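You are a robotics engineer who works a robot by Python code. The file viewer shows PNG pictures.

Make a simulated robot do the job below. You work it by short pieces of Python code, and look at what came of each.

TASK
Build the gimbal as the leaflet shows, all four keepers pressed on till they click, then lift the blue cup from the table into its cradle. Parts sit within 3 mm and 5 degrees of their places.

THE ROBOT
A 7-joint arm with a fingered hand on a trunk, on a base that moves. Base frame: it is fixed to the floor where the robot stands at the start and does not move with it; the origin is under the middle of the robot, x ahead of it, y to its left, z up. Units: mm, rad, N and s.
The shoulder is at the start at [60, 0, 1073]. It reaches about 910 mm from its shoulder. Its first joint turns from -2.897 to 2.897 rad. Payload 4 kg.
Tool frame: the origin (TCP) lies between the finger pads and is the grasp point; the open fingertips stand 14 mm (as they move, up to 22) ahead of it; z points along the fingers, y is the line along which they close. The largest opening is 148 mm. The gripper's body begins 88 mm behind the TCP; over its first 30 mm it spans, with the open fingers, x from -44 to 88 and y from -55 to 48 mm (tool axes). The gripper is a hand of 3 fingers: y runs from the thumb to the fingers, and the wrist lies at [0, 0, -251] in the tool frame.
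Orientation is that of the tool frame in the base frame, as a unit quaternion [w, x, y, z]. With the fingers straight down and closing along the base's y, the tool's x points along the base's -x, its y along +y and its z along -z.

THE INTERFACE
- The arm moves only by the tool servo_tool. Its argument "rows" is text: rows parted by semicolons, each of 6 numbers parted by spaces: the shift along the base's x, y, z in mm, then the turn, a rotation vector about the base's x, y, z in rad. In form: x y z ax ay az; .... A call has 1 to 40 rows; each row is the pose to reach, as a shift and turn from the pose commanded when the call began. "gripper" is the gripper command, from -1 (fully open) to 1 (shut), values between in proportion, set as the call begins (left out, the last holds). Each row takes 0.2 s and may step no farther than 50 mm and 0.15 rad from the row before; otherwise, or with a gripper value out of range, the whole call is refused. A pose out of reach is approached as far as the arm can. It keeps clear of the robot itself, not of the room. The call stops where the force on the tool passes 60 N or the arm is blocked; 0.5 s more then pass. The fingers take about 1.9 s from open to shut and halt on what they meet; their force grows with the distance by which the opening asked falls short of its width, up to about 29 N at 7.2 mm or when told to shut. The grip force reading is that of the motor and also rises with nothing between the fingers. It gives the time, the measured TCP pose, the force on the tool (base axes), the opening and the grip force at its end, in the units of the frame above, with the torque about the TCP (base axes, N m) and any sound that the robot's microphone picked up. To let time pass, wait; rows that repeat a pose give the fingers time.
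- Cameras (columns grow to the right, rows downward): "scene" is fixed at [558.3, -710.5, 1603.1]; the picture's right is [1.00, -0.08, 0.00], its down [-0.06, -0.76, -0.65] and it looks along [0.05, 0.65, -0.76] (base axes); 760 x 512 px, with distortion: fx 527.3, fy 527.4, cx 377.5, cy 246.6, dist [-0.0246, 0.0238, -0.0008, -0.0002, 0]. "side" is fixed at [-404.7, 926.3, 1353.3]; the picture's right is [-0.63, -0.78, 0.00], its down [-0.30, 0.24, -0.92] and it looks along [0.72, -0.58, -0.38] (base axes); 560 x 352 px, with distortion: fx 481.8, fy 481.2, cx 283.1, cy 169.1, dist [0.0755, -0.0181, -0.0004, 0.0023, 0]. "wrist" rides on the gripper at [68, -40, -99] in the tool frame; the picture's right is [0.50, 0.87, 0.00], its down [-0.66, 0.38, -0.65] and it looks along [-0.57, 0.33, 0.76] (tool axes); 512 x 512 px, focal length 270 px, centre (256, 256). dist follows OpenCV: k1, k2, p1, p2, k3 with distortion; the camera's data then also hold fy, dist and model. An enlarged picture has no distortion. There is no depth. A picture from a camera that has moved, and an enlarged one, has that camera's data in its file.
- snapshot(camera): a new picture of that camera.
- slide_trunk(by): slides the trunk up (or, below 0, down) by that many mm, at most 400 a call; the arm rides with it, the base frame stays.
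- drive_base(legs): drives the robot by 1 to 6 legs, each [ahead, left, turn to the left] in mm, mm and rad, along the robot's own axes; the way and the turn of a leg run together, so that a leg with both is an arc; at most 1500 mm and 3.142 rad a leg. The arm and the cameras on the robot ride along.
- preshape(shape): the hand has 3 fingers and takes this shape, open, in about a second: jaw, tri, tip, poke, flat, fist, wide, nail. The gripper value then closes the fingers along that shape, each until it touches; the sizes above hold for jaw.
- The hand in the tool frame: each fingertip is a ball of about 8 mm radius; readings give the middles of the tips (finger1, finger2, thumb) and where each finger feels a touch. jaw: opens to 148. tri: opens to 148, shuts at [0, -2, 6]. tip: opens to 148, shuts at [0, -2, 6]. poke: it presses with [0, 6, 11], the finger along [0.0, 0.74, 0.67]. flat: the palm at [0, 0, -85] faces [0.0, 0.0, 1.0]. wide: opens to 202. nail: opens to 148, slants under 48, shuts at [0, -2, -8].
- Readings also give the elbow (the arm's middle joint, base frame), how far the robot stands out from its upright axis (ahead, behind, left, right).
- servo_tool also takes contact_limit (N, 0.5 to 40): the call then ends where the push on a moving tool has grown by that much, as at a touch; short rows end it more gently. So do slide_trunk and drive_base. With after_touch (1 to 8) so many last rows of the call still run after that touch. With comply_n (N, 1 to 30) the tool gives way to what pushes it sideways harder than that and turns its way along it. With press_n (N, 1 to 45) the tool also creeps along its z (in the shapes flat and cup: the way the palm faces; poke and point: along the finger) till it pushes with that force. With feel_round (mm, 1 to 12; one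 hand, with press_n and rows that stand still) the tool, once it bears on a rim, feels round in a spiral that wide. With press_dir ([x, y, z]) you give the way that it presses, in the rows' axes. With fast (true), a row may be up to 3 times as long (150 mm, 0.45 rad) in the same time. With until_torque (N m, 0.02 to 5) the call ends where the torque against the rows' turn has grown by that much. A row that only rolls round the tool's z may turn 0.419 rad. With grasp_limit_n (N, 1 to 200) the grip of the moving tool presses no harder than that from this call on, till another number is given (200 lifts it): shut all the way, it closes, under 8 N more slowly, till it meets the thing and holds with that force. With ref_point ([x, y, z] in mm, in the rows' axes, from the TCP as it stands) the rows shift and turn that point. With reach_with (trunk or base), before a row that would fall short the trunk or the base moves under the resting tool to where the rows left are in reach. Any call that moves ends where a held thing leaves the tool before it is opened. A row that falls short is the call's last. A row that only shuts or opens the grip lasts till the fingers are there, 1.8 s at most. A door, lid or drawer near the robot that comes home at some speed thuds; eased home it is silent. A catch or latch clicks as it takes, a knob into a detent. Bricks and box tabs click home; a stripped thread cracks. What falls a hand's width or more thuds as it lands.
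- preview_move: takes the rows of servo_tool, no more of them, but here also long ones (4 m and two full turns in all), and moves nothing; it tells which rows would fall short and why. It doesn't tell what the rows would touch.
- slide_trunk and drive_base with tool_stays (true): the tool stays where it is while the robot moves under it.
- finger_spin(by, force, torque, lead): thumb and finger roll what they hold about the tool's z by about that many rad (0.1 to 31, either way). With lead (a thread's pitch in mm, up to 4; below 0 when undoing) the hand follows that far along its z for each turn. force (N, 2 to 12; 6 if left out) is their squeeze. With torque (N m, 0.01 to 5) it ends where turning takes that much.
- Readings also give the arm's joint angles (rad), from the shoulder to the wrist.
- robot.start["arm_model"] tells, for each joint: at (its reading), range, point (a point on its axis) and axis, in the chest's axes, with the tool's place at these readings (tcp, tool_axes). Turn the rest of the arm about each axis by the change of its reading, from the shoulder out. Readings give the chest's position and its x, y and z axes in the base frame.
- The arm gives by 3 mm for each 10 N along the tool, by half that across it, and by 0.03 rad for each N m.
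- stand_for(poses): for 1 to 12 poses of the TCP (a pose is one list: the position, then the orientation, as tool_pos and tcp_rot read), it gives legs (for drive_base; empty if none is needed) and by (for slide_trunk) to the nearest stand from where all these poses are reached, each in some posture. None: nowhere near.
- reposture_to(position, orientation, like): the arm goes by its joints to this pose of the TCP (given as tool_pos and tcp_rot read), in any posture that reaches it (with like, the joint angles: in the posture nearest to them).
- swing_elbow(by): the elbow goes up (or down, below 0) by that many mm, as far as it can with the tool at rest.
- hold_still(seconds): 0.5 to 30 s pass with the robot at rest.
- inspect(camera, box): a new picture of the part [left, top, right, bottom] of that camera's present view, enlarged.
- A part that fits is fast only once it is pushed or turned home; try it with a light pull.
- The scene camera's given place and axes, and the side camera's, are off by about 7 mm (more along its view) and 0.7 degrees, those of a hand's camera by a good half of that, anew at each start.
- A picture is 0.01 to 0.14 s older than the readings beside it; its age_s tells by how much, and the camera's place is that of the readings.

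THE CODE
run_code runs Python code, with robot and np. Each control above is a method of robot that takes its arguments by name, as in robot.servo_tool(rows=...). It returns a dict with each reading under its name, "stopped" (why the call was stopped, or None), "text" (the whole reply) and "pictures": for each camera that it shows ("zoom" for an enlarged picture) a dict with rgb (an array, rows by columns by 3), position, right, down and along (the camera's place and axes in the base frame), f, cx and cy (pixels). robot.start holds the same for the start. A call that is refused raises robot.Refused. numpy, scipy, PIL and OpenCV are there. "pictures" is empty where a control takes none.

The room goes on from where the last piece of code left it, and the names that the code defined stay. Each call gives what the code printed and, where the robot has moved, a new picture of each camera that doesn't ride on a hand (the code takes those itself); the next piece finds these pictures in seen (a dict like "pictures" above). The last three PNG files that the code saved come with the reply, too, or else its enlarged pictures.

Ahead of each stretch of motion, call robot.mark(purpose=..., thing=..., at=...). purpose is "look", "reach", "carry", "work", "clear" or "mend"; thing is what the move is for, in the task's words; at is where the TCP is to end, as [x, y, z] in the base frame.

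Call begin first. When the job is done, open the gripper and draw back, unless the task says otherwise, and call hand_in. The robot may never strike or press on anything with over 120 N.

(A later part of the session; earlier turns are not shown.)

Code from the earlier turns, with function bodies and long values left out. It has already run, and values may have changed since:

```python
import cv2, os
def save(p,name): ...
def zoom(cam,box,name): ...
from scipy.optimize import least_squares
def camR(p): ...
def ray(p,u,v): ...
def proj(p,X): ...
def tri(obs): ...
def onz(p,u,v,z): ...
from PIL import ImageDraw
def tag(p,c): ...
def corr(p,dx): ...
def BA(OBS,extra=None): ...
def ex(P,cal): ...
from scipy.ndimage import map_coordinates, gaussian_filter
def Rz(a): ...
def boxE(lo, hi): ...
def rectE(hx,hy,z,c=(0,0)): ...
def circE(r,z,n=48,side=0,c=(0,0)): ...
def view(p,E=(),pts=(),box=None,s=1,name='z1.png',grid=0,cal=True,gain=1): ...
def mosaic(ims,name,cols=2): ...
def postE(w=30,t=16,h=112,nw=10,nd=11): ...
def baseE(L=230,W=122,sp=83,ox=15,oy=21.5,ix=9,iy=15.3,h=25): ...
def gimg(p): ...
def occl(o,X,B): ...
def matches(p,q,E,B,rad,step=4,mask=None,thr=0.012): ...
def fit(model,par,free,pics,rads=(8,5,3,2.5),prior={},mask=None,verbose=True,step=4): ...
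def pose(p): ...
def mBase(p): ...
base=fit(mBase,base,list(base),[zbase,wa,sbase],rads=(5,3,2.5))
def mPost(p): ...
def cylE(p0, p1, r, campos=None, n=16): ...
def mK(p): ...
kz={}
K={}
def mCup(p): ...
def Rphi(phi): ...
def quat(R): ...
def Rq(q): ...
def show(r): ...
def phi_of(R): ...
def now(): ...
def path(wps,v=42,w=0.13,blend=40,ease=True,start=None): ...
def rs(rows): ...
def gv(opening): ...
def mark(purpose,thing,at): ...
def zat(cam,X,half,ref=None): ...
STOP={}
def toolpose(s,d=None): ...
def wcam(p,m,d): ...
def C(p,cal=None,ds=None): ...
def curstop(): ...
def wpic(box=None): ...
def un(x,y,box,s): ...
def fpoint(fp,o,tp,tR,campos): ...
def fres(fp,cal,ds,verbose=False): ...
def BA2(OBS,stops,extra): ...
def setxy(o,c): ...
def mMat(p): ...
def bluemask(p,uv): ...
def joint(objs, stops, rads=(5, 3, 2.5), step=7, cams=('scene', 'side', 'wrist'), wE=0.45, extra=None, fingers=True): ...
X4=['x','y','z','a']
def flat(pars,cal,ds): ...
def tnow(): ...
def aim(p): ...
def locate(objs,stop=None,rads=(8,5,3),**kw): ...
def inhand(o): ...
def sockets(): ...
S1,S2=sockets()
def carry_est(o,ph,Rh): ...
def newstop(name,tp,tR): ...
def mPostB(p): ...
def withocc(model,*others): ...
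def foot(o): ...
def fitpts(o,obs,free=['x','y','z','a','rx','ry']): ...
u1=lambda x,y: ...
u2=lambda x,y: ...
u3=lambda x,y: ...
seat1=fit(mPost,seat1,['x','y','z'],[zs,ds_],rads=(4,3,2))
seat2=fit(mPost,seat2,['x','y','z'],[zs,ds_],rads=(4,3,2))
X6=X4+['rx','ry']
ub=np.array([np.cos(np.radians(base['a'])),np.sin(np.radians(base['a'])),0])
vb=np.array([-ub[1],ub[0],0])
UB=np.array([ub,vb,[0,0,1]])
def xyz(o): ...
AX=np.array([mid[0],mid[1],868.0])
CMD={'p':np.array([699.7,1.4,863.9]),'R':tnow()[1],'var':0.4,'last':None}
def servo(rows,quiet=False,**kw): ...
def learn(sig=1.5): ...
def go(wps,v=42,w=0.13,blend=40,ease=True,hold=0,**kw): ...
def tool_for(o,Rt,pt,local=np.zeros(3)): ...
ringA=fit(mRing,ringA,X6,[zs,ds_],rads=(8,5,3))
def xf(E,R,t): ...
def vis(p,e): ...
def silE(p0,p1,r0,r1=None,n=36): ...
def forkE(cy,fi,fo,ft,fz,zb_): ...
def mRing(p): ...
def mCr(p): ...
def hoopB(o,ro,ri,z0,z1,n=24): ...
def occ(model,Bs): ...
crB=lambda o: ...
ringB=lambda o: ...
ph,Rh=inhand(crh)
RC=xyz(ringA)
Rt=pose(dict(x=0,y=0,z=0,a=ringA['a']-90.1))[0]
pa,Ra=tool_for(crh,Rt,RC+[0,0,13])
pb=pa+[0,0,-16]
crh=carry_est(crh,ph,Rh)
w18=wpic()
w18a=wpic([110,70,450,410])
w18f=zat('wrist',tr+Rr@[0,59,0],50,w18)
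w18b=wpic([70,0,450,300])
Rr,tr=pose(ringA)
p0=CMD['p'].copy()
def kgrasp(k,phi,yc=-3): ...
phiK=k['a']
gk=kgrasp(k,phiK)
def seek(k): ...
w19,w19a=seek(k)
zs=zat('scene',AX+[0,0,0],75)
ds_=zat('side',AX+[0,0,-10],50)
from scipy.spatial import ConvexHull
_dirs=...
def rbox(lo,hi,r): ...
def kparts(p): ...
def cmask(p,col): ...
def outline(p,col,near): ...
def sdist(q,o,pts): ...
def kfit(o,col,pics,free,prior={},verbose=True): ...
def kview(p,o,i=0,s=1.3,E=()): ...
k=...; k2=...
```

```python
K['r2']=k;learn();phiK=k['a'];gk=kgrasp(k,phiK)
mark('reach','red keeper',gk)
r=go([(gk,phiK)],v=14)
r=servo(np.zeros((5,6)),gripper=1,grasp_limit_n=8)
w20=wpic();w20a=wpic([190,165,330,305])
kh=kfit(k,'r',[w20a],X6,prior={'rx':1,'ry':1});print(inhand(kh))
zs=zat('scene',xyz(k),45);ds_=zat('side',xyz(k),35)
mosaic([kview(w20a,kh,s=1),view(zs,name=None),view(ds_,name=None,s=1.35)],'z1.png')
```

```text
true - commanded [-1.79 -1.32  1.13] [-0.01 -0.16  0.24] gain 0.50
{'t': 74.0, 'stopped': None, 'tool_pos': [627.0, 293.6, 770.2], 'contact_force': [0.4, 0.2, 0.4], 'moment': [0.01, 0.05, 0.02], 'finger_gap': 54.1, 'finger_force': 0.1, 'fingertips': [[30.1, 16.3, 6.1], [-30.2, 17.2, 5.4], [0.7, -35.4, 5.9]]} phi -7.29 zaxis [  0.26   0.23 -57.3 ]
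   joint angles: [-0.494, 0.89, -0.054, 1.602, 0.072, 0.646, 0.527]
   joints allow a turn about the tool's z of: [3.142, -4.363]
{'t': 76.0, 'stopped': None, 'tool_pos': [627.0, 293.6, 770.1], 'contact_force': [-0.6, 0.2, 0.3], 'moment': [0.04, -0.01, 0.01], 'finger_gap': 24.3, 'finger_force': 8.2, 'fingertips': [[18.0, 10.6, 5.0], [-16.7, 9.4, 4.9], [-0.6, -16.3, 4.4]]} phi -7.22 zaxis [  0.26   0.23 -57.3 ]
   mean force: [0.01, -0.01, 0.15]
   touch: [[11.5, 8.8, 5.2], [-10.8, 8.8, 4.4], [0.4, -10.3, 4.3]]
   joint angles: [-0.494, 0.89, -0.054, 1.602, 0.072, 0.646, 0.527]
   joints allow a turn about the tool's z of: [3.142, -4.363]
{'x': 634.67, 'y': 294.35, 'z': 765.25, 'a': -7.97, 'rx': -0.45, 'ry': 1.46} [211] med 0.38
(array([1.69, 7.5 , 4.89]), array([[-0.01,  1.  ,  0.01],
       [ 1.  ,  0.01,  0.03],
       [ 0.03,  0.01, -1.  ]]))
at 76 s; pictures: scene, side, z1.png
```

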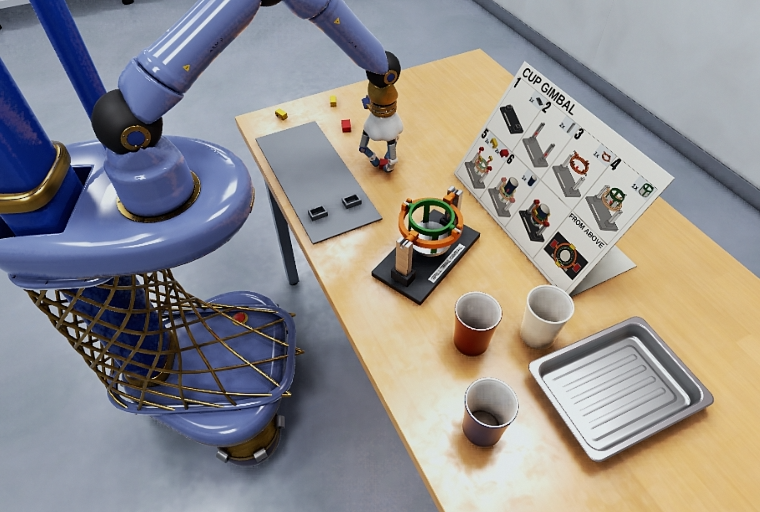

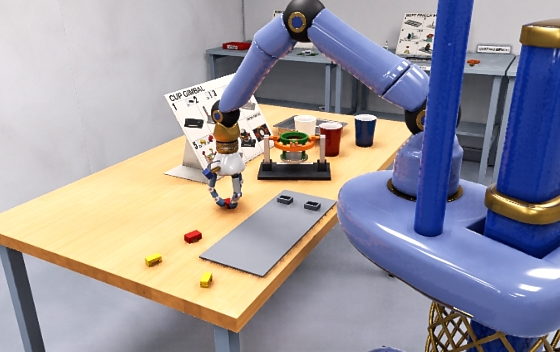

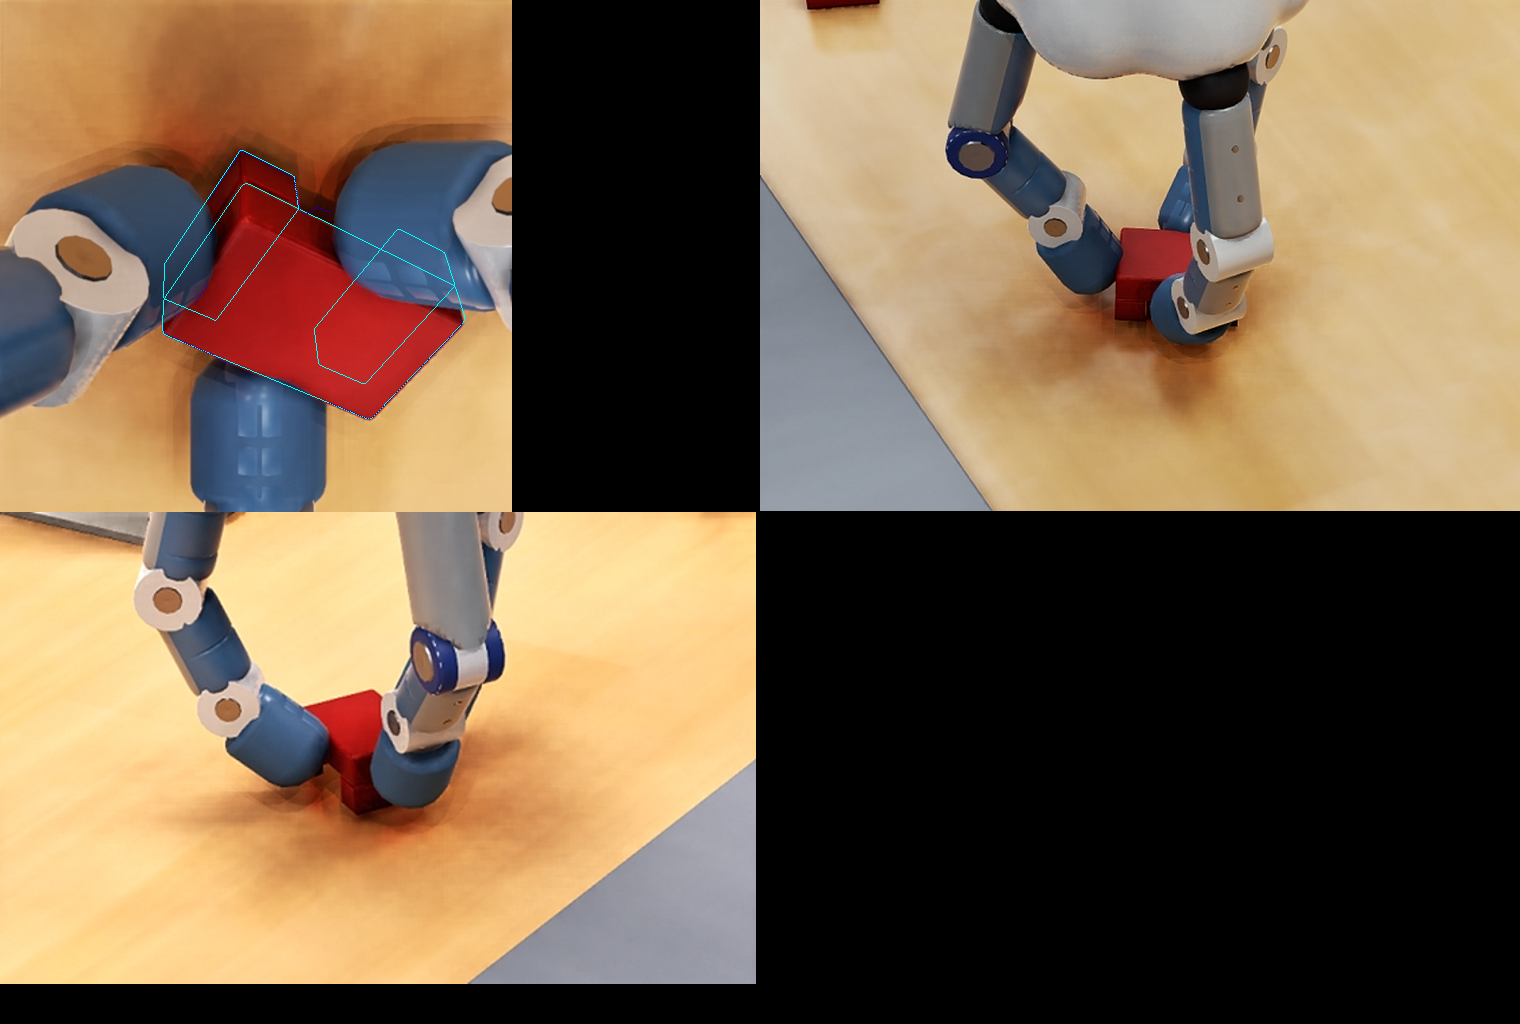

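```python
STOP[curstop()]['d'][:3]=[-.4,-.8,0]
kh=kfit(kh,'r',[w20a],X6,prior={'rx':.3,'ry':.3});ph,Rh=inhand(kh)
def over(post): return np.array([post['x'],post['y'],875.0])
seat2.update(x=757.2,y=65.5);seat1.update(x=641.1,y=-66.6)
Rt=pose(dict(x=0,y=0,z=0,a=base['a']-90))[0]
pa,Ra=tool_for(dict(kh,rx=0,ry=0),Rt,over(seat2)+[0,0,16+5])
mark('carry','red keeper',pa-[0,0,11])
p0=CMD['p']
r=go([(p0+[0,0,150],None),(pa+[0,0,32],Ra),(pa,Ra)],v=40,blend=70)
kh=carry_est(kh,ph,Rh)
w21=wpic();w21a=wpic([180,130,340,290])
zs=zat('scene',over(seat2),45);ds_=zat('side',over(seat2),35)
kh=kfit(kh,'r',[w21a],X6,prior={'rx':.5,'ry':.5});print(inhand(kh))
E=mPost(seat2)[0]
mosaic([view(w21,E+mBase(base)[0]+mRing(ringA)[0],name=None,s=1.3),kview(w21a,kh,E=E),kview(zs,kh,None,s=1,E=E),kview(ds_,kh,None,s=1.35,E=E)],'z1.png')
```

```text
{'x': 634.28, 'y': 293.56, 'z': 765.25, 'a': -7.98, 'rx': -0.48, 'ry': 1.49} [211] med 0.38
{'t': 78.8, 'stopped': None, 'tool_pos': [748.6, 68.6, 900.0], 'contact_force': [0.8, 0.1, 0.4], 'moment': [0.01, 0.0, 0.01], 'finger_gap': 23.4, 'finger_force': 8.0, 'fingertips': [[18.0, 10.6, 5.0], [-15.9, 10.4, 5.0], [-0.4, -16.2, 4.9]]} phi -40.46 zaxis [  0.57   0.14 -57.3 ]
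   touch: [[12.0, 10.5, 4.9], [-10.3, 10.1, 5.0], [0.1, -10.1, 4.6]]
   joint angles: [-0.122, 0.852, -0.215, 1.218, 0.183, 1.08, 0.597]
   joints allow a turn about the tool's z of: [2.793, -4.189]
{'x': 756.28, 'y': 64.95, 'z': 895.23, 'a': -41.77, 'rx': -1.53, 'ry': 3.5} [167] med 0.42
(array([2.16, 8.18, 4.83]), array([[-0.02,  1.  ,  0.03],
       [ 1.  ,  0.02,  0.07],
       [ 0.07,  0.04, -1.  ]]))
at 79 s; pictures: scene, side, z1.png
```

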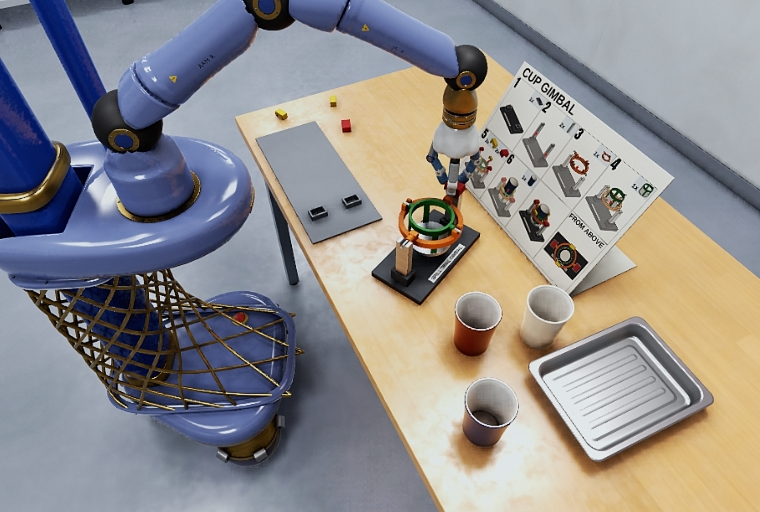

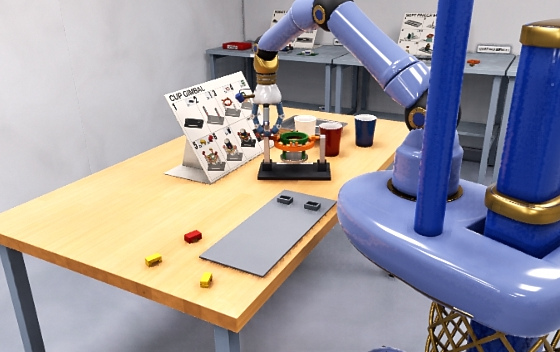

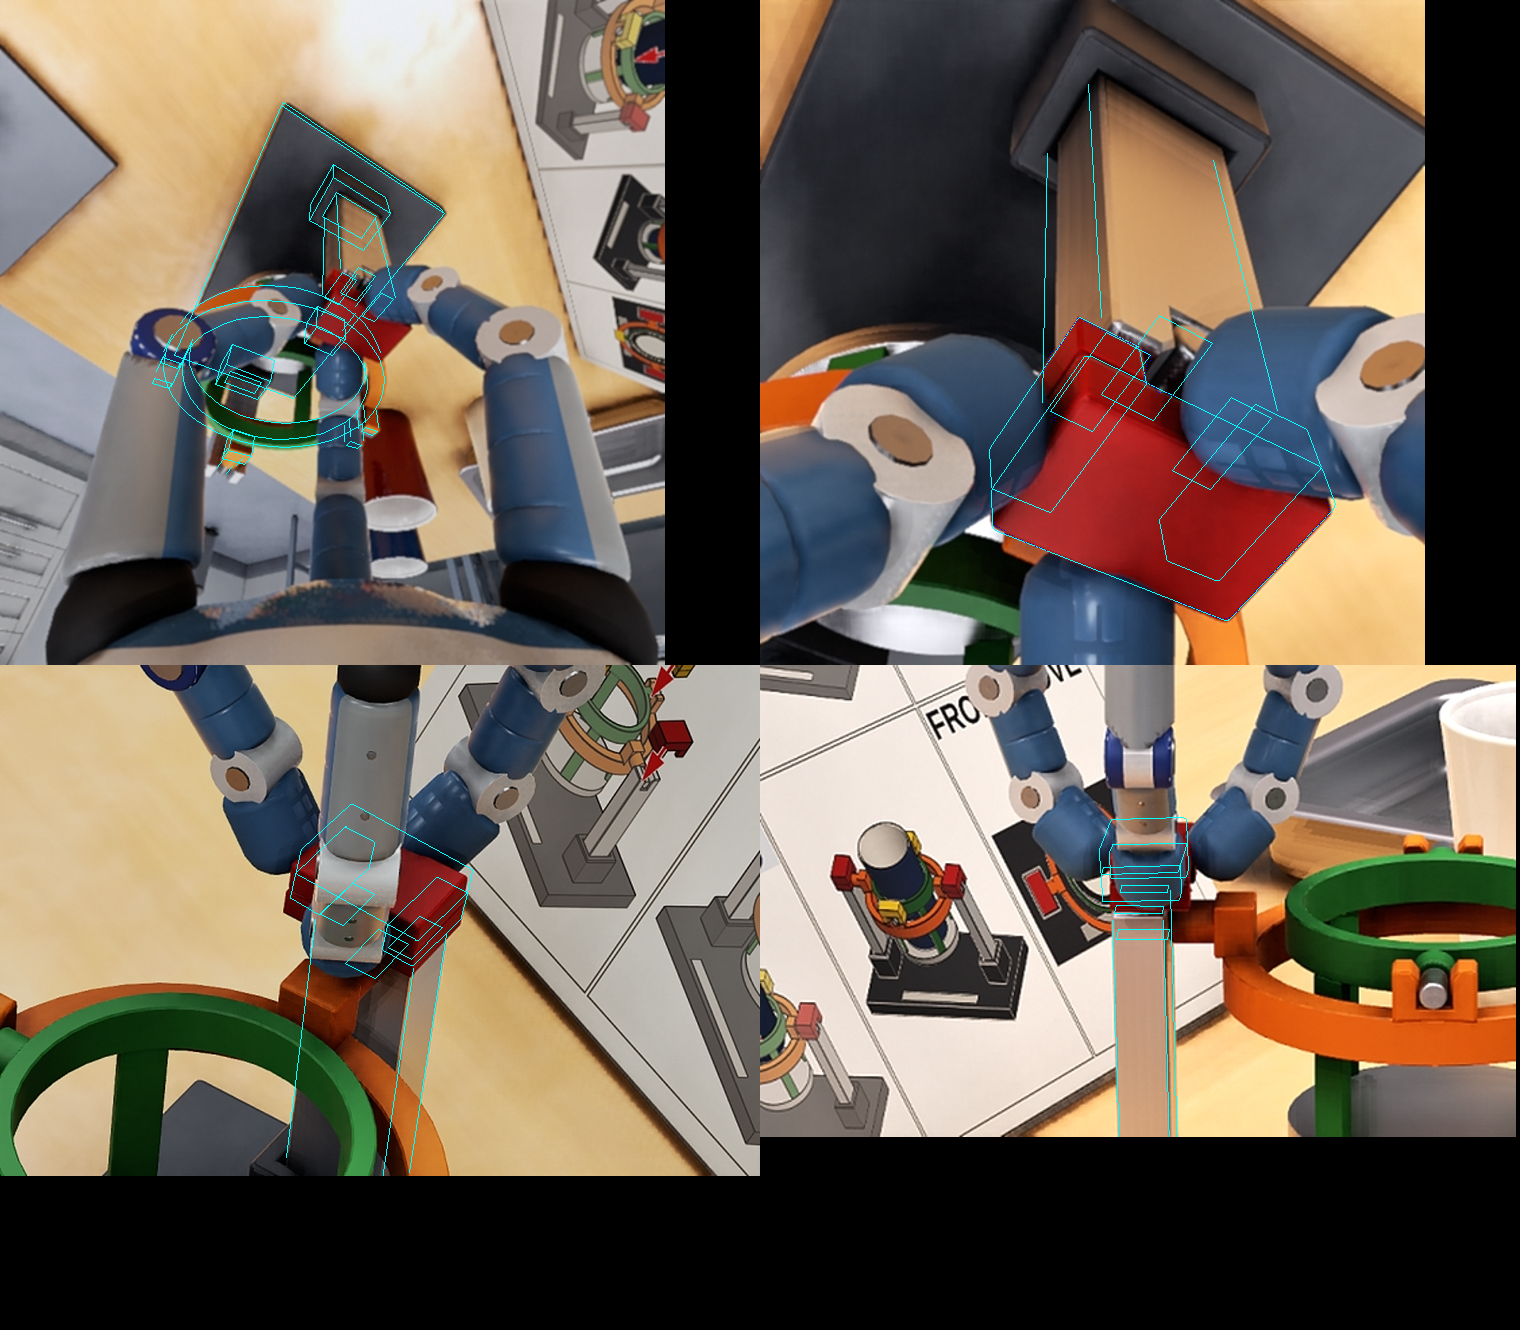

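```python
def outline2(p,col,o,q,tol=14):
    m=cv2.morphologyEx(cmask(p,col).astype(np.uint8),cv2.MORPH_CLOSE,np.ones((5,5),np.uint8));m=cv2.morphologyEx(m,cv2.MORPH_OPEN,np.ones((3,3),np.uint8))
    cs,_=cv2.findContours(m,cv2.RETR_EXTERNAL,cv2.CHAIN_APPROX_NONE);cs=[c[:,0].astype(float) for c in cs if len(c)>30]
    if not cs: return np.zeros((0,2))
    c=np.vstack(cs)
    a=np.asarray(p['rgb']).astype(int);bl=cv2.dilate(((a[...,2]-a[...,0])>12).astype(np.uint8),np.ones((9,9),np.uint8))
    ok=(bl[c[:,1].astype(int),c[:,0].astype(int)]==0)&(c.min(1)>2)&(c[:,0]<m.shape[1]-3)&(c[:,1]<m.shape[0]-3)
    c=c[ok][::2]
    return c[np.abs(sdist(q,o,c))<tol] if len(c) else c
def kfit(o,col,pics,free,prior={},verbose=True,tols=(30,8,4)):
    o=dict(o);o0=dict(o);qs=[C(p) for p in pics]
    ws=[1/np.hypot(0.7,0.15*q['f']/np.linalg.norm(xyz(o)-q['position'])) for q in qs]
    for tol in tols:
        cs=[outline2(p,col,o,q,tol if p['cam']=='wrist' else max(3,tol/2.5)) for p,q in zip(pics,qs)]
        def res(x):
            pp=dict(o);pp.update(zip(free,x));return np.concatenate([w*sdist(q,pp,c) for q,c,w in zip(qs,cs,ws) if len(c)]+[[(pp[k]-o0[k])/s_ for k,s_ in prior.items()]])
        s=least_squares(res,[o[k] for k in free],loss='cauchy',f_scale=max(0.7,tol/8),x_scale=1.0,max_nfev=30);o.update(zip(free,map(float,s.x)))
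    if verbose: print({k:round(o[k],2) for k in free},[len(c) for c in cs],'med',round(float(np.median(np.abs(s.fun))),2))
    o['_c']=cs;return o
def kB(o): R,t=pose(o);return [(R,t,[-o['L']/2-1,-o['W']/2-1,-o['H']-1],[o['L']/2+1,o['W']/2+1,1])]
def mPostL(p):
    E,B=mPost(p);return [e for e in E if abs(e[0][2]-e[1][2])>5],B
w21b=wpic([140,60,380,300]);zs2=zat('scene',over(seat2)-[0,0,45],62);ds2=zat('side',over(seat2)-[0,0,45],42)
seat2.update(hv=84,rx=0,ry=0);seat1.update(hv=84,rx=0,ry=0)
ph,Rh=inhand(kh)
locate([(occ(mBase,kB(kh)+crB(crh)+ringB(ringA)+mPost(seat2)[1]),base,[],[w21b,w21a]),(occ(mPost,kB(kh)+crB(crh)+ringB(ringA)),seat2,['x','y','rx','ry'],[w21a,zs2,ds2])],rads=(12,8,4,2.5),extra=lambda pars,cal,ds:list((foot(pars[1])-S2)[:2]/0.3));learn()
kh=carry_est(kh,ph,Rh)
kh=kfit(kh,'r',[w21a,zs,ds_],X6,prior={'rx':3,'ry':3})
Rk,tk=pose(kh);print('skirt - post top',UB@(tk+Rk@[0,0,-16]-over(seat2)),inhand(kh))
E=mPost(seat2)[0]
mosaic([kview(w21a,kh,0,s=1.6,E=E),kview(zs,kh,1,s=2.4,E=E).crop((600,250,1250,900)),kview(ds_,kh,2,s=4,E=E).crop((850,350,1450,950))],'z1.png',3)
```

```text
mBase {} wr:243/0.27 wr:207/0.26
mPost {'x': 757.07, 'y': 66.13, 'rx': -0.05, 'ry': -0.29} wr:75/0.17 sc:48/0.34 si:73/0.12
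t78.8 [-1.54 -0.41 -0.1 ] [-0.01  0.16 -0.06]
true - commanded [-3.31 -0.9  -0.95] [ 0.08 -0.06  0.11] gain 0.44
{'x': 754.37, 'y': 63.12, 'z': 893.41, 'a': -41.07, 'rx': -0.09, 'ry': 1.35} [156, 103, 46] med 0.66
skirt - post top [-4.07  0.42  2.41] (array([0.85, 8.82, 6.53]), array([[-0.01,  1.  ,  0.01],
       [ 1.  ,  0.01,  0.03],
       [ 0.03,  0.01, -1.  ]]))
at 79 s; pictures: none, as the robot has not moved
```

View /workdir/runs/start0/z1.png

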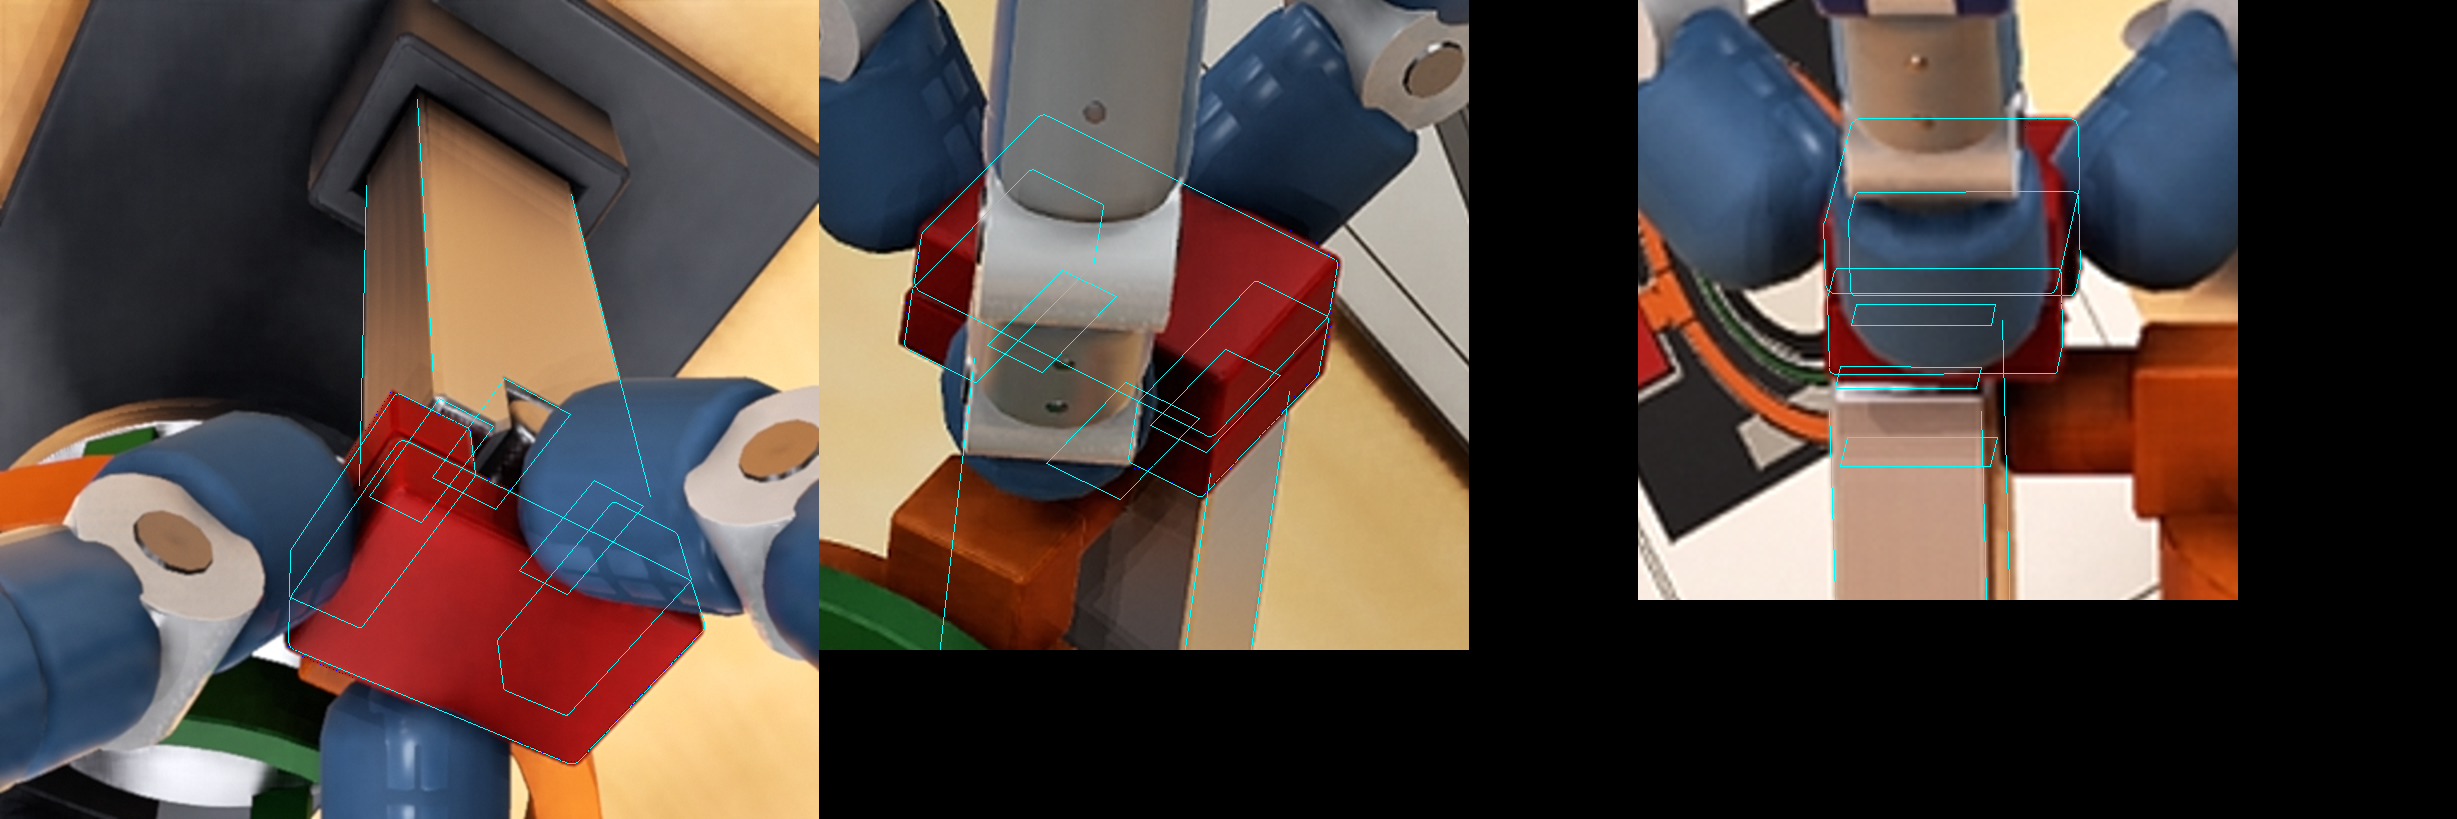

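```python
def kcheck(kh,col,post,ph,Rh,sock,out='z1.png'):
    wa_=wpic([180,130,340,290]);wb_=wpic([120,40,400,320])
    zs=zat('scene',over(post),45);ds_=zat('side',over(post),35);zs2=zat('scene',over(post)-[0,0,45],62);ds2=zat('side',over(post)-[0,0,45],42)
    kh=carry_est(kh,ph,Rh);Bs=kB(kh)+crB(crh)+ringB(ringA)
    locate([(occ(mBase,Bs+mPost(post)[1]),base,[],[wb_,wa_]),(occ(mPost,Bs),post,['x','y','rx','ry'],[wa_,zs2,ds2])],rads=(12,8,4,2.5),extra=lambda pars,cal,ds:list((foot(pars[1])-sock)[:2]/0.3));learn()
    kh=carry_est(kh,ph,Rh);kh=kfit(kh,col,[wa_,zs,ds_],X6,prior={'rx':2,'ry':2})
    Rk,tk=pose(kh);print('skirt - post top',UB@(tk+Rk@[0,0,-16]-over(post)),inhand(kh)[0])
    E=mPost(post)[0]
    mosaic([kview(wa_,kh,0,s=1.2,E=E),kview(zs,kh,1,s=2.2,E=E).crop((540,230,1140,844)),view(ds_,name=None,s=4).crop((830,330,1430,944))],out,3)
    return kh
ph,Rh=inhand(kh)
Rt=pose(dict(x=0,y=0,z=0,a=base['a']-90,ry=0.3))[0]
pa,Ra=tool_for(kh,Rt,over(seat2)+[0,0,2.2],[0,0,-16])
print(pa-CMD['p'],pa-tnow()[0])
r=go([(pa,Ra)],v=1.5,w=0.01,ease=False)
kh=kcheck(kh,'r',seat2,ph,Rh,S2,'a1.png')
```

```text
[ 0.86  2.56 -0.9 ] [ 2.7   3.06 -0.37]
{'t': 79.7, 'stopped': None, 'tool_pos': [749.8, 72.6, 898.1], 'contact_force': [0.2, 1.0, 0.6], 'moment': [0.02, 0.0, -0.02], 'finger_gap': 23.3, 'finger_force': 7.9, 'fingertips': [[18.0, 10.6, 5.0], [-15.9, 10.4, 5.0], [0.0, -15.5, 5.2]]} phi -40.83 zaxis [  1.62  -0.52 -57.27]
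   touch: [[12.1, 9.9, 5.8], [-11.2, 9.4, 5.8], [0.5, -10.0, 5.5]]
   joint angles: [-0.136, 0.846, -0.22, 1.232, 0.18, 1.056, 0.614]
   joints allow a turn about the tool's z of: [2.793, -4.189]
mBase {} wr:232/0.31 wr:190/0.30
mPost {'x': 757.1, 'y': 65.9, 'rx': 0.07, 'ry': -0.17} wr:69/0.12 sc:47/0.33 si:64/0.14
t79.7 [-0.32 -0.9  -0.24] [-0.08  0.12 -0.1 ]
true - commanded [-0.29  0.45 -1.67] [-0.1  -0.25 -0.09] gain 0.32
{'x': 756.94, 'y': 67.0, 'z': 892.27, 'a': -41.81, 'rx': -0.87, 'ry': 0.49} [158, 88, 48] med 0.66
skirt - post top [0.48 0.98 1.28] [1.29 8.57 5.83]
at 80 s; pictures: scene, side, a1.png
```

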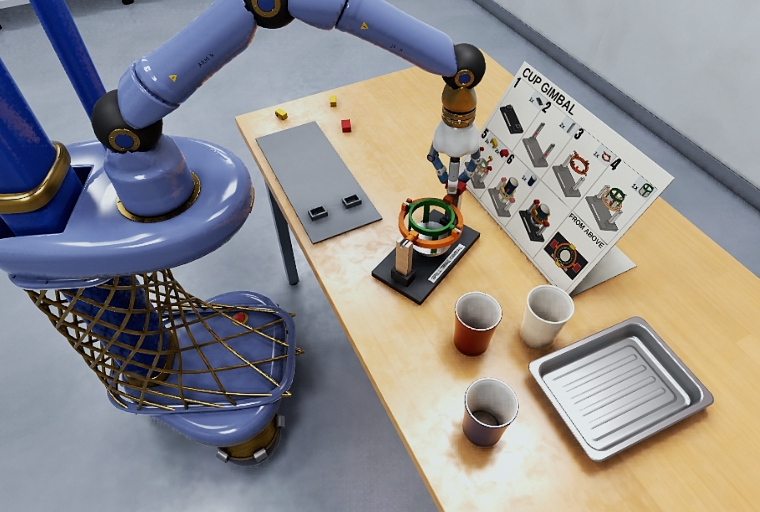

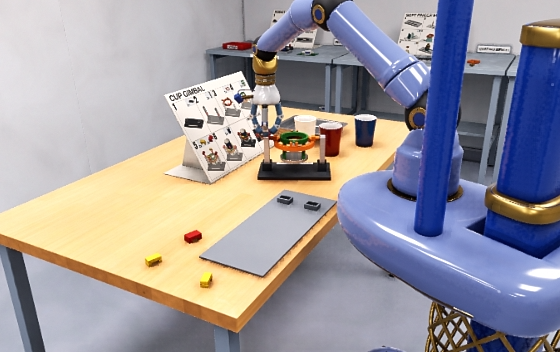

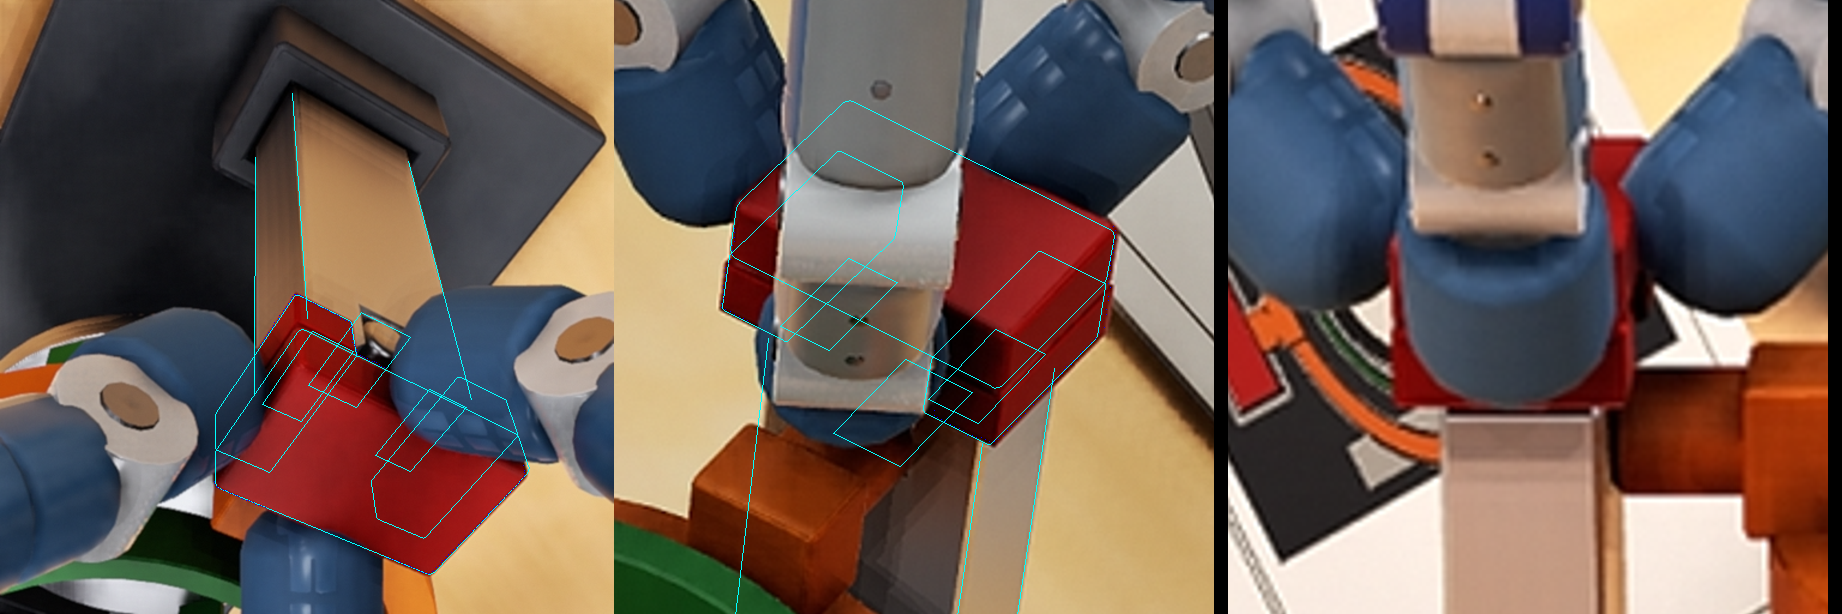

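```python
ph,Rh=inhand(kh)
d=-0.4*ub-0.8*vb
pa=CMD['p']+d
mark('carry','red keeper',pa-[0,0,9])
r=go([(pa+[0,0,-0.3],None),(pa+[0,0,-11],None)],v=1.2,blend=0.2,ease=False,contact_limit=4)
kh=kcheck(kh,'r',seat2,ph,Rh,S2,'a1.png')
```

```text
{'t': 82.2, 'stopped': "stopped in row 10: the force on the tool changed by as much as was asked; the commanded pose now lies on the row's line, as far along as the tool got", 'tool_pos': [750.3, 71.2, 891.5], 'contact_force': [-1.3, 0.2, 2.1], 'moment': [-0.04, 0.01, 0.0], 'finger_gap': 23.4, 'finger_force': 8.2, 'fingertips': [[18.0, 10.6, 5.0], [-15.9, 10.4, 5.0], [0.0, -15.5, 5.2]]} phi -40.83 zaxis [  1.62  -0.52 -57.27]
   touch: [[11.5, 10.1, 5.2], [-10.2, 9.9, 6.6], [0.1, -9.7, 4.9]]
   joint angles: [-0.134, 0.857, -0.22, 1.237, 0.18, 1.04, 0.613]
   joints allow a turn about the tool's z of: [2.793, -4.189]
   stopped in row 10: the force on the tool changed by as much as was asked; the commanded pose now lies on the row's line, as far along as the tool got
mBase {} wr:223/0.43 wr:207/0.37
mPost {'x': 757.12, 'y': 66.09, 'rx': 0.02, 'ry': -0.24} wr:67/0.14 sc:40/0.34 si:60/0.11
t82.2 [-0.64 -0.44 -0.12] [-0.05  0.12 -0.09]
true - commanded [-0.64 -0.04 -0.62] [-0.05  0.12 -0.09] gain 0.64
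{'x': 757.02, 'y': 65.86, 'z': 885.49, 'a': -41.17, 'rx': -0.94, 'ry': -1.11} [153, 89, 41] med 0.52
skirt - post top [-0.5  -0.39 -5.5 ] [1.06 8.61 6.12]
at 82 s; pictures: scene, side, a1.png
```

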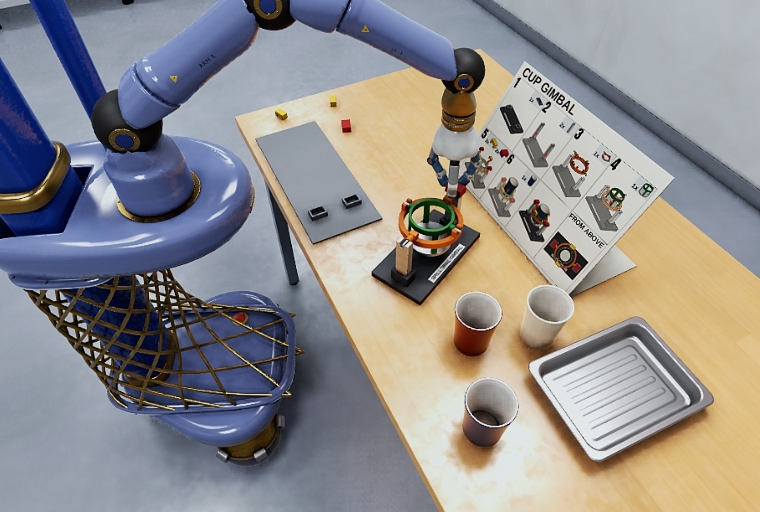

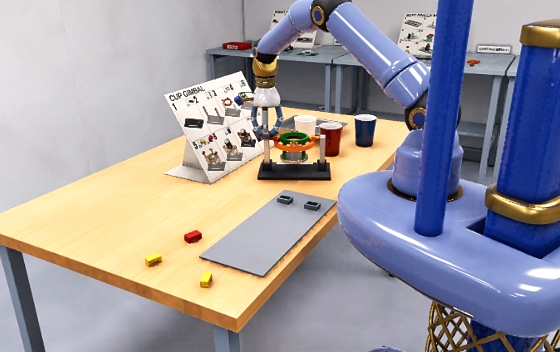

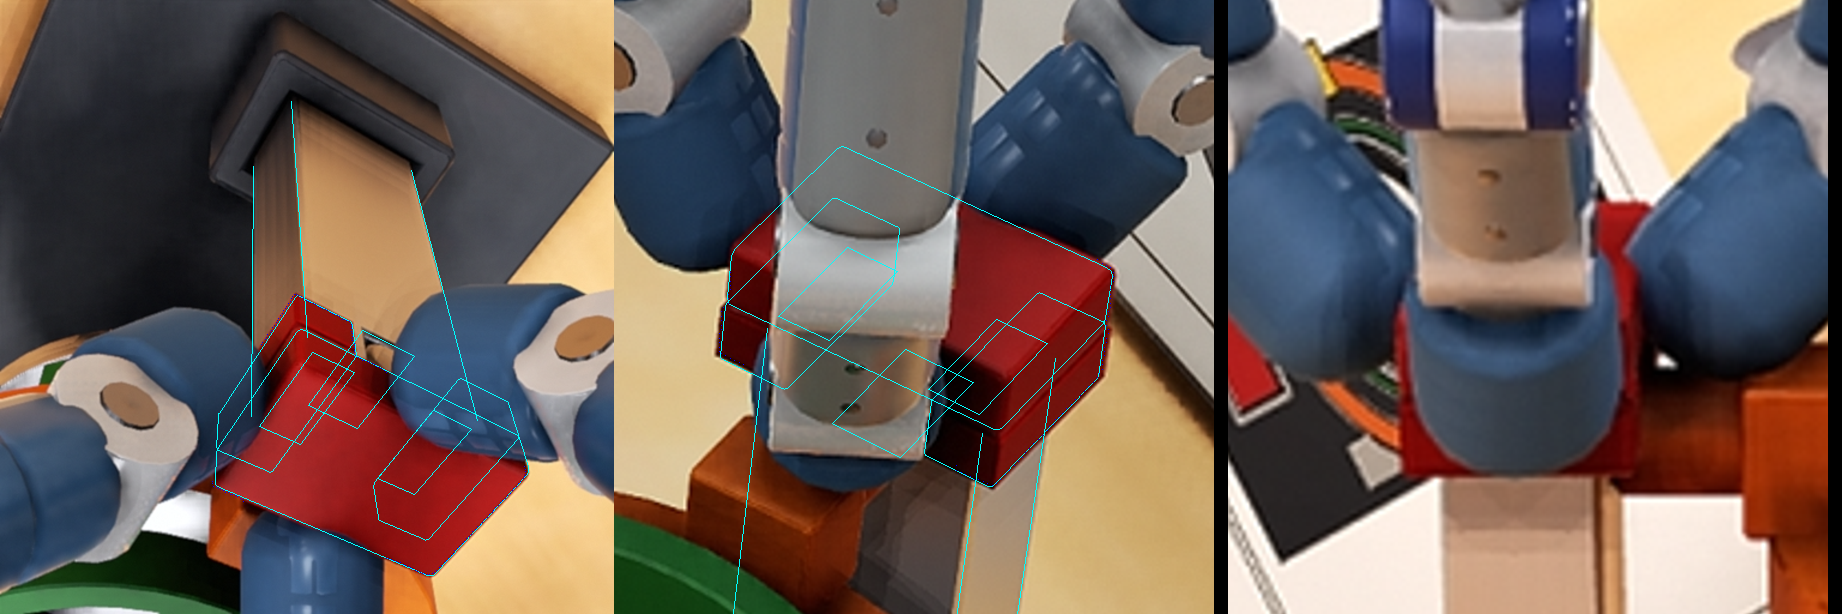

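```python
p0=CMD['p'].copy();Rf=Rphi(base['a']-90)
mark('clear','red keeper',p0+[0,0,17])
r=servo([[0,0,0.5,0,0,0]]*2,gripper=gv(42))
r=go([(p0+[0,0,17],None)],v=10)
pp_=over(seat2)+[0,0,35]+1.0*Rf[:,1]
mark('reach','red keeper',pp_)
r=go([(pp_,Rf)],v=4,ease=False,hold=1,gripper=0.97)
zs=zat('scene',over(seat2),45);ds_=zat('side',over(seat2),35);w22a=wpic([180,130,340,290])
ks=kfit(kh,'r',[zs,ds_],X6,prior={'rx':2,'ry':2},tols=(30,12,6))
mosaic([view(w22a,name=None,s=1.2),kview(zs,ks,0,s=2.2).crop((540,230,1140,844)),view(ds_,name=None,s=4).crop((830,250,1430,864))],'a1.png',3)
```

```text
{'t': 83.5, 'stopped': None, 'tool_pos': [750.1, 72.3, 892.1], 'contact_force': [1.1, 1.2, 2.2], 'moment': [-0.09, 0.05, -0.03], 'finger_gap': 45.1, 'finger_force': 0.0, 'fingertips': [[24.8, 14.2, 5.5], [-28.8, 18.0, 5.5], [0.4, -29.6, 6.1]]} phi -40.83 zaxis [  1.52  -0.57 -57.28]
   touch: [-, [-29.7, 12.5, 15.3], -]
   joint angles: [-0.134, 0.857, -0.22, 1.234, 0.18, 1.044, 0.614]
   joints allow a turn about the tool's z of: [2.793, -4.189]
{'t': 84.8, 'stopped': None, 'tool_pos': [751.5, 70.3, 909.0], 'contact_force': [0.7, 0.0, 0.2], 'moment': [0.02, -0.01, 0.04], 'finger_gap': 43.3, 'finger_force': 0.1, 'fingertips': [[24.8, 14.2, 5.5], [-25.5, 14.8, 6.1], [0.4, -29.6, 6.1]]} phi -40.83 zaxis [  1.62  -0.52 -57.27]
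   joint angles: [-0.133, 0.836, -0.222, 1.216, 0.176, 1.08, 0.614]
   joints allow a turn about the tool's z of: [2.793, -4.189]
{'t': 86.2, 'stopped': None, 'tool_pos': [758.8, 63.8, 911.0], 'contact_force': [-0.1, 0.9, 0.8], 'moment': [0.02, 0.01, 0.0], 'finger_gap': 12.8, 'finger_force': 0.1, 'fingertips': [[14.2, 7.4, 6.4], [-13.8, 7.8, 5.9], [0.3, -12.5, 5.9]]} phi -41.48 zaxis [ -0.15   0.06 -57.3 ]
   joint angles: [-0.11, 0.881, -0.218, 1.124, 0.183, 1.154, 0.616]
   joints allow a turn about the tool's z of: [2.618, -4.014]
{'x': 757.37, 'y': 65.45, 'z': 884.58, 'a': -41.69, 'rx': 1.12, 'ry': -0.53} [149, 94] med 0.64
at 87 s; pictures: scene, side, a1.png
```

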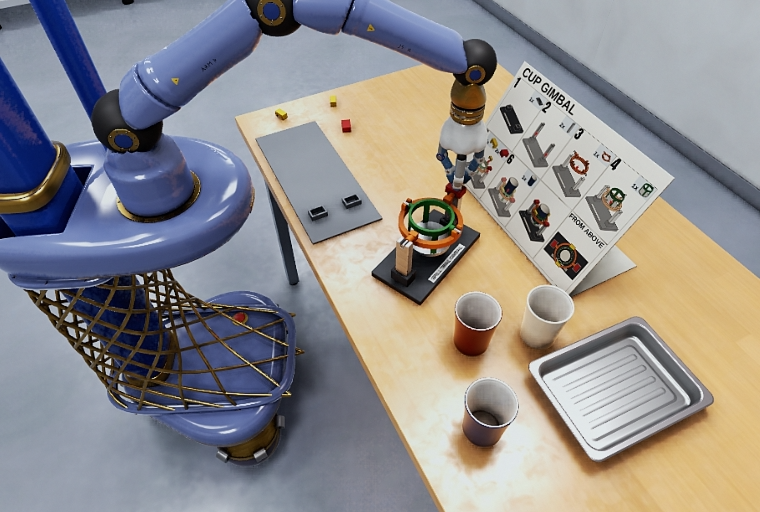

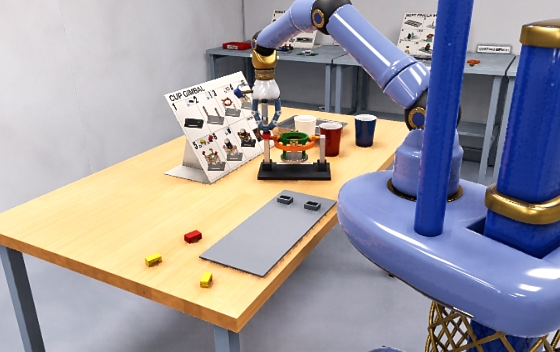

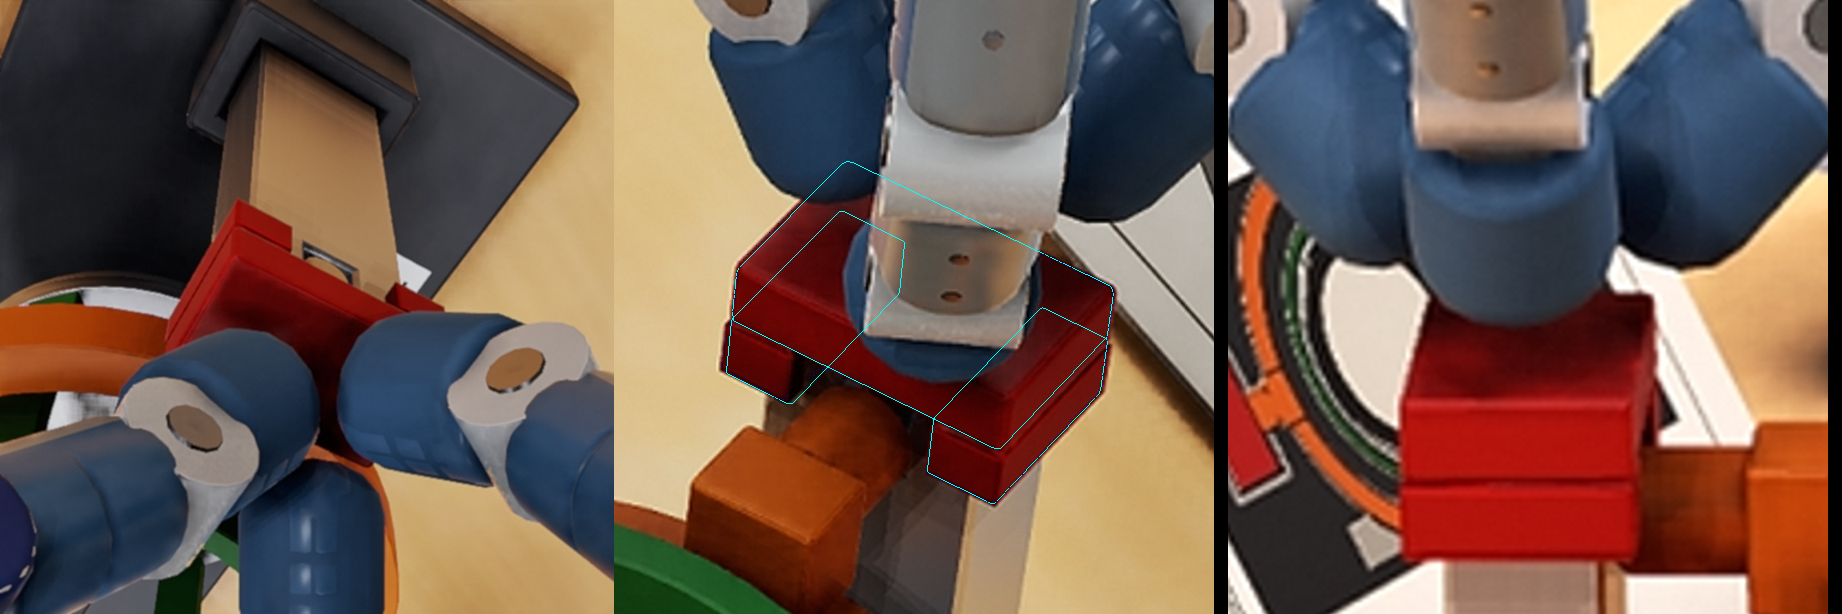

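```python
p0=CMD['p'].copy()
mark('work','red keeper',p0-[0,0,11])
r=go([(p0-[0,0,18],None)],v=3,ease=False,contact_limit=10)
print(r['text'])
ds_=zat('side',over(seat2),35);zs=zat('scene',over(seat2),45)
mosaic([view(zs,name=None,s=2.2).crop((540,230,1140,844)),view(ds_,name=None,s=4).crop((830,250,1430,864))],'a1.png',2)
```

```text
{'t': 88.5, 'stopped': "stopped in row 7: the force on the tool changed by as much as was asked; the commanded pose now lies on the row's line, as far along as the tool got", 'tool_pos': [760.0, 66.9, 901.7], 'contact_force': [-0.4, 0.4, 1.7], 'moment': [0.0, 0.03, -0.02], 'finger_gap': 0.0, 'finger_force': 7.9, 'fingertips': [[6.4, 5.5, 5.4], [-5.9, 4.4, 5.0], [0.5, -4.9, 6.6]]} phi -41.33 zaxis [ -0.15   0.06 -57.3 ]
   joint angles: [-0.11, 0.895, -0.215, 1.126, 0.185, 1.14, 0.616]
   joints allow a turn about the tool's z of: [2.618, -4.014]
   heard: snap
   stopped in row 7: the force on the tool changed by as much as was asked; the commanded pose now lies on the row's line, as far along as the tool got
t: 88.5
tool_pos: [760.0, 66.9, 901.7]
tcp_rot: [-0.001, 0.911, 0.412, -0.001]
contact_force: [-0.4, 0.4, 1.7]
moment: [0.0, 0.03, -0.02]
finger_gap: 0.0
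finger_force: 7.9
shape: jaw
fingertips: [[6.4, 5.5, 5.4], [-5.9, 4.4, 5.0], [0.5, -4.9, 6.6]]
joint angles: [-0.11, 0.895, -0.215, 1.126, 0.185, 1.14, 0.616]
elbow: [451.8, 94.1, 1255.4]
joints allow a turn about the tool's z of: [2.618, -4.014]
trunk travel left (down, up): [-508.0, 82.0]
robot x, y, heading: [106.7, 68.7, -0.007]
stands out: [704.0, 343.0, 328.0, 321.0]
chest position: [107.5, 70.4, 1073.3]
chest axes: [[1.0, -0.0029, -0.0001], [0.0029, 1.0, -0.0001], [0.0001, 0.0001, 1.0]]
heard: snap
stopped in row 7: the force on the tool changed by as much as was asked; the commanded pose now lies on the row's line, as far along as the tool got
at 88 s; pictures: scene, side, a1.png
```

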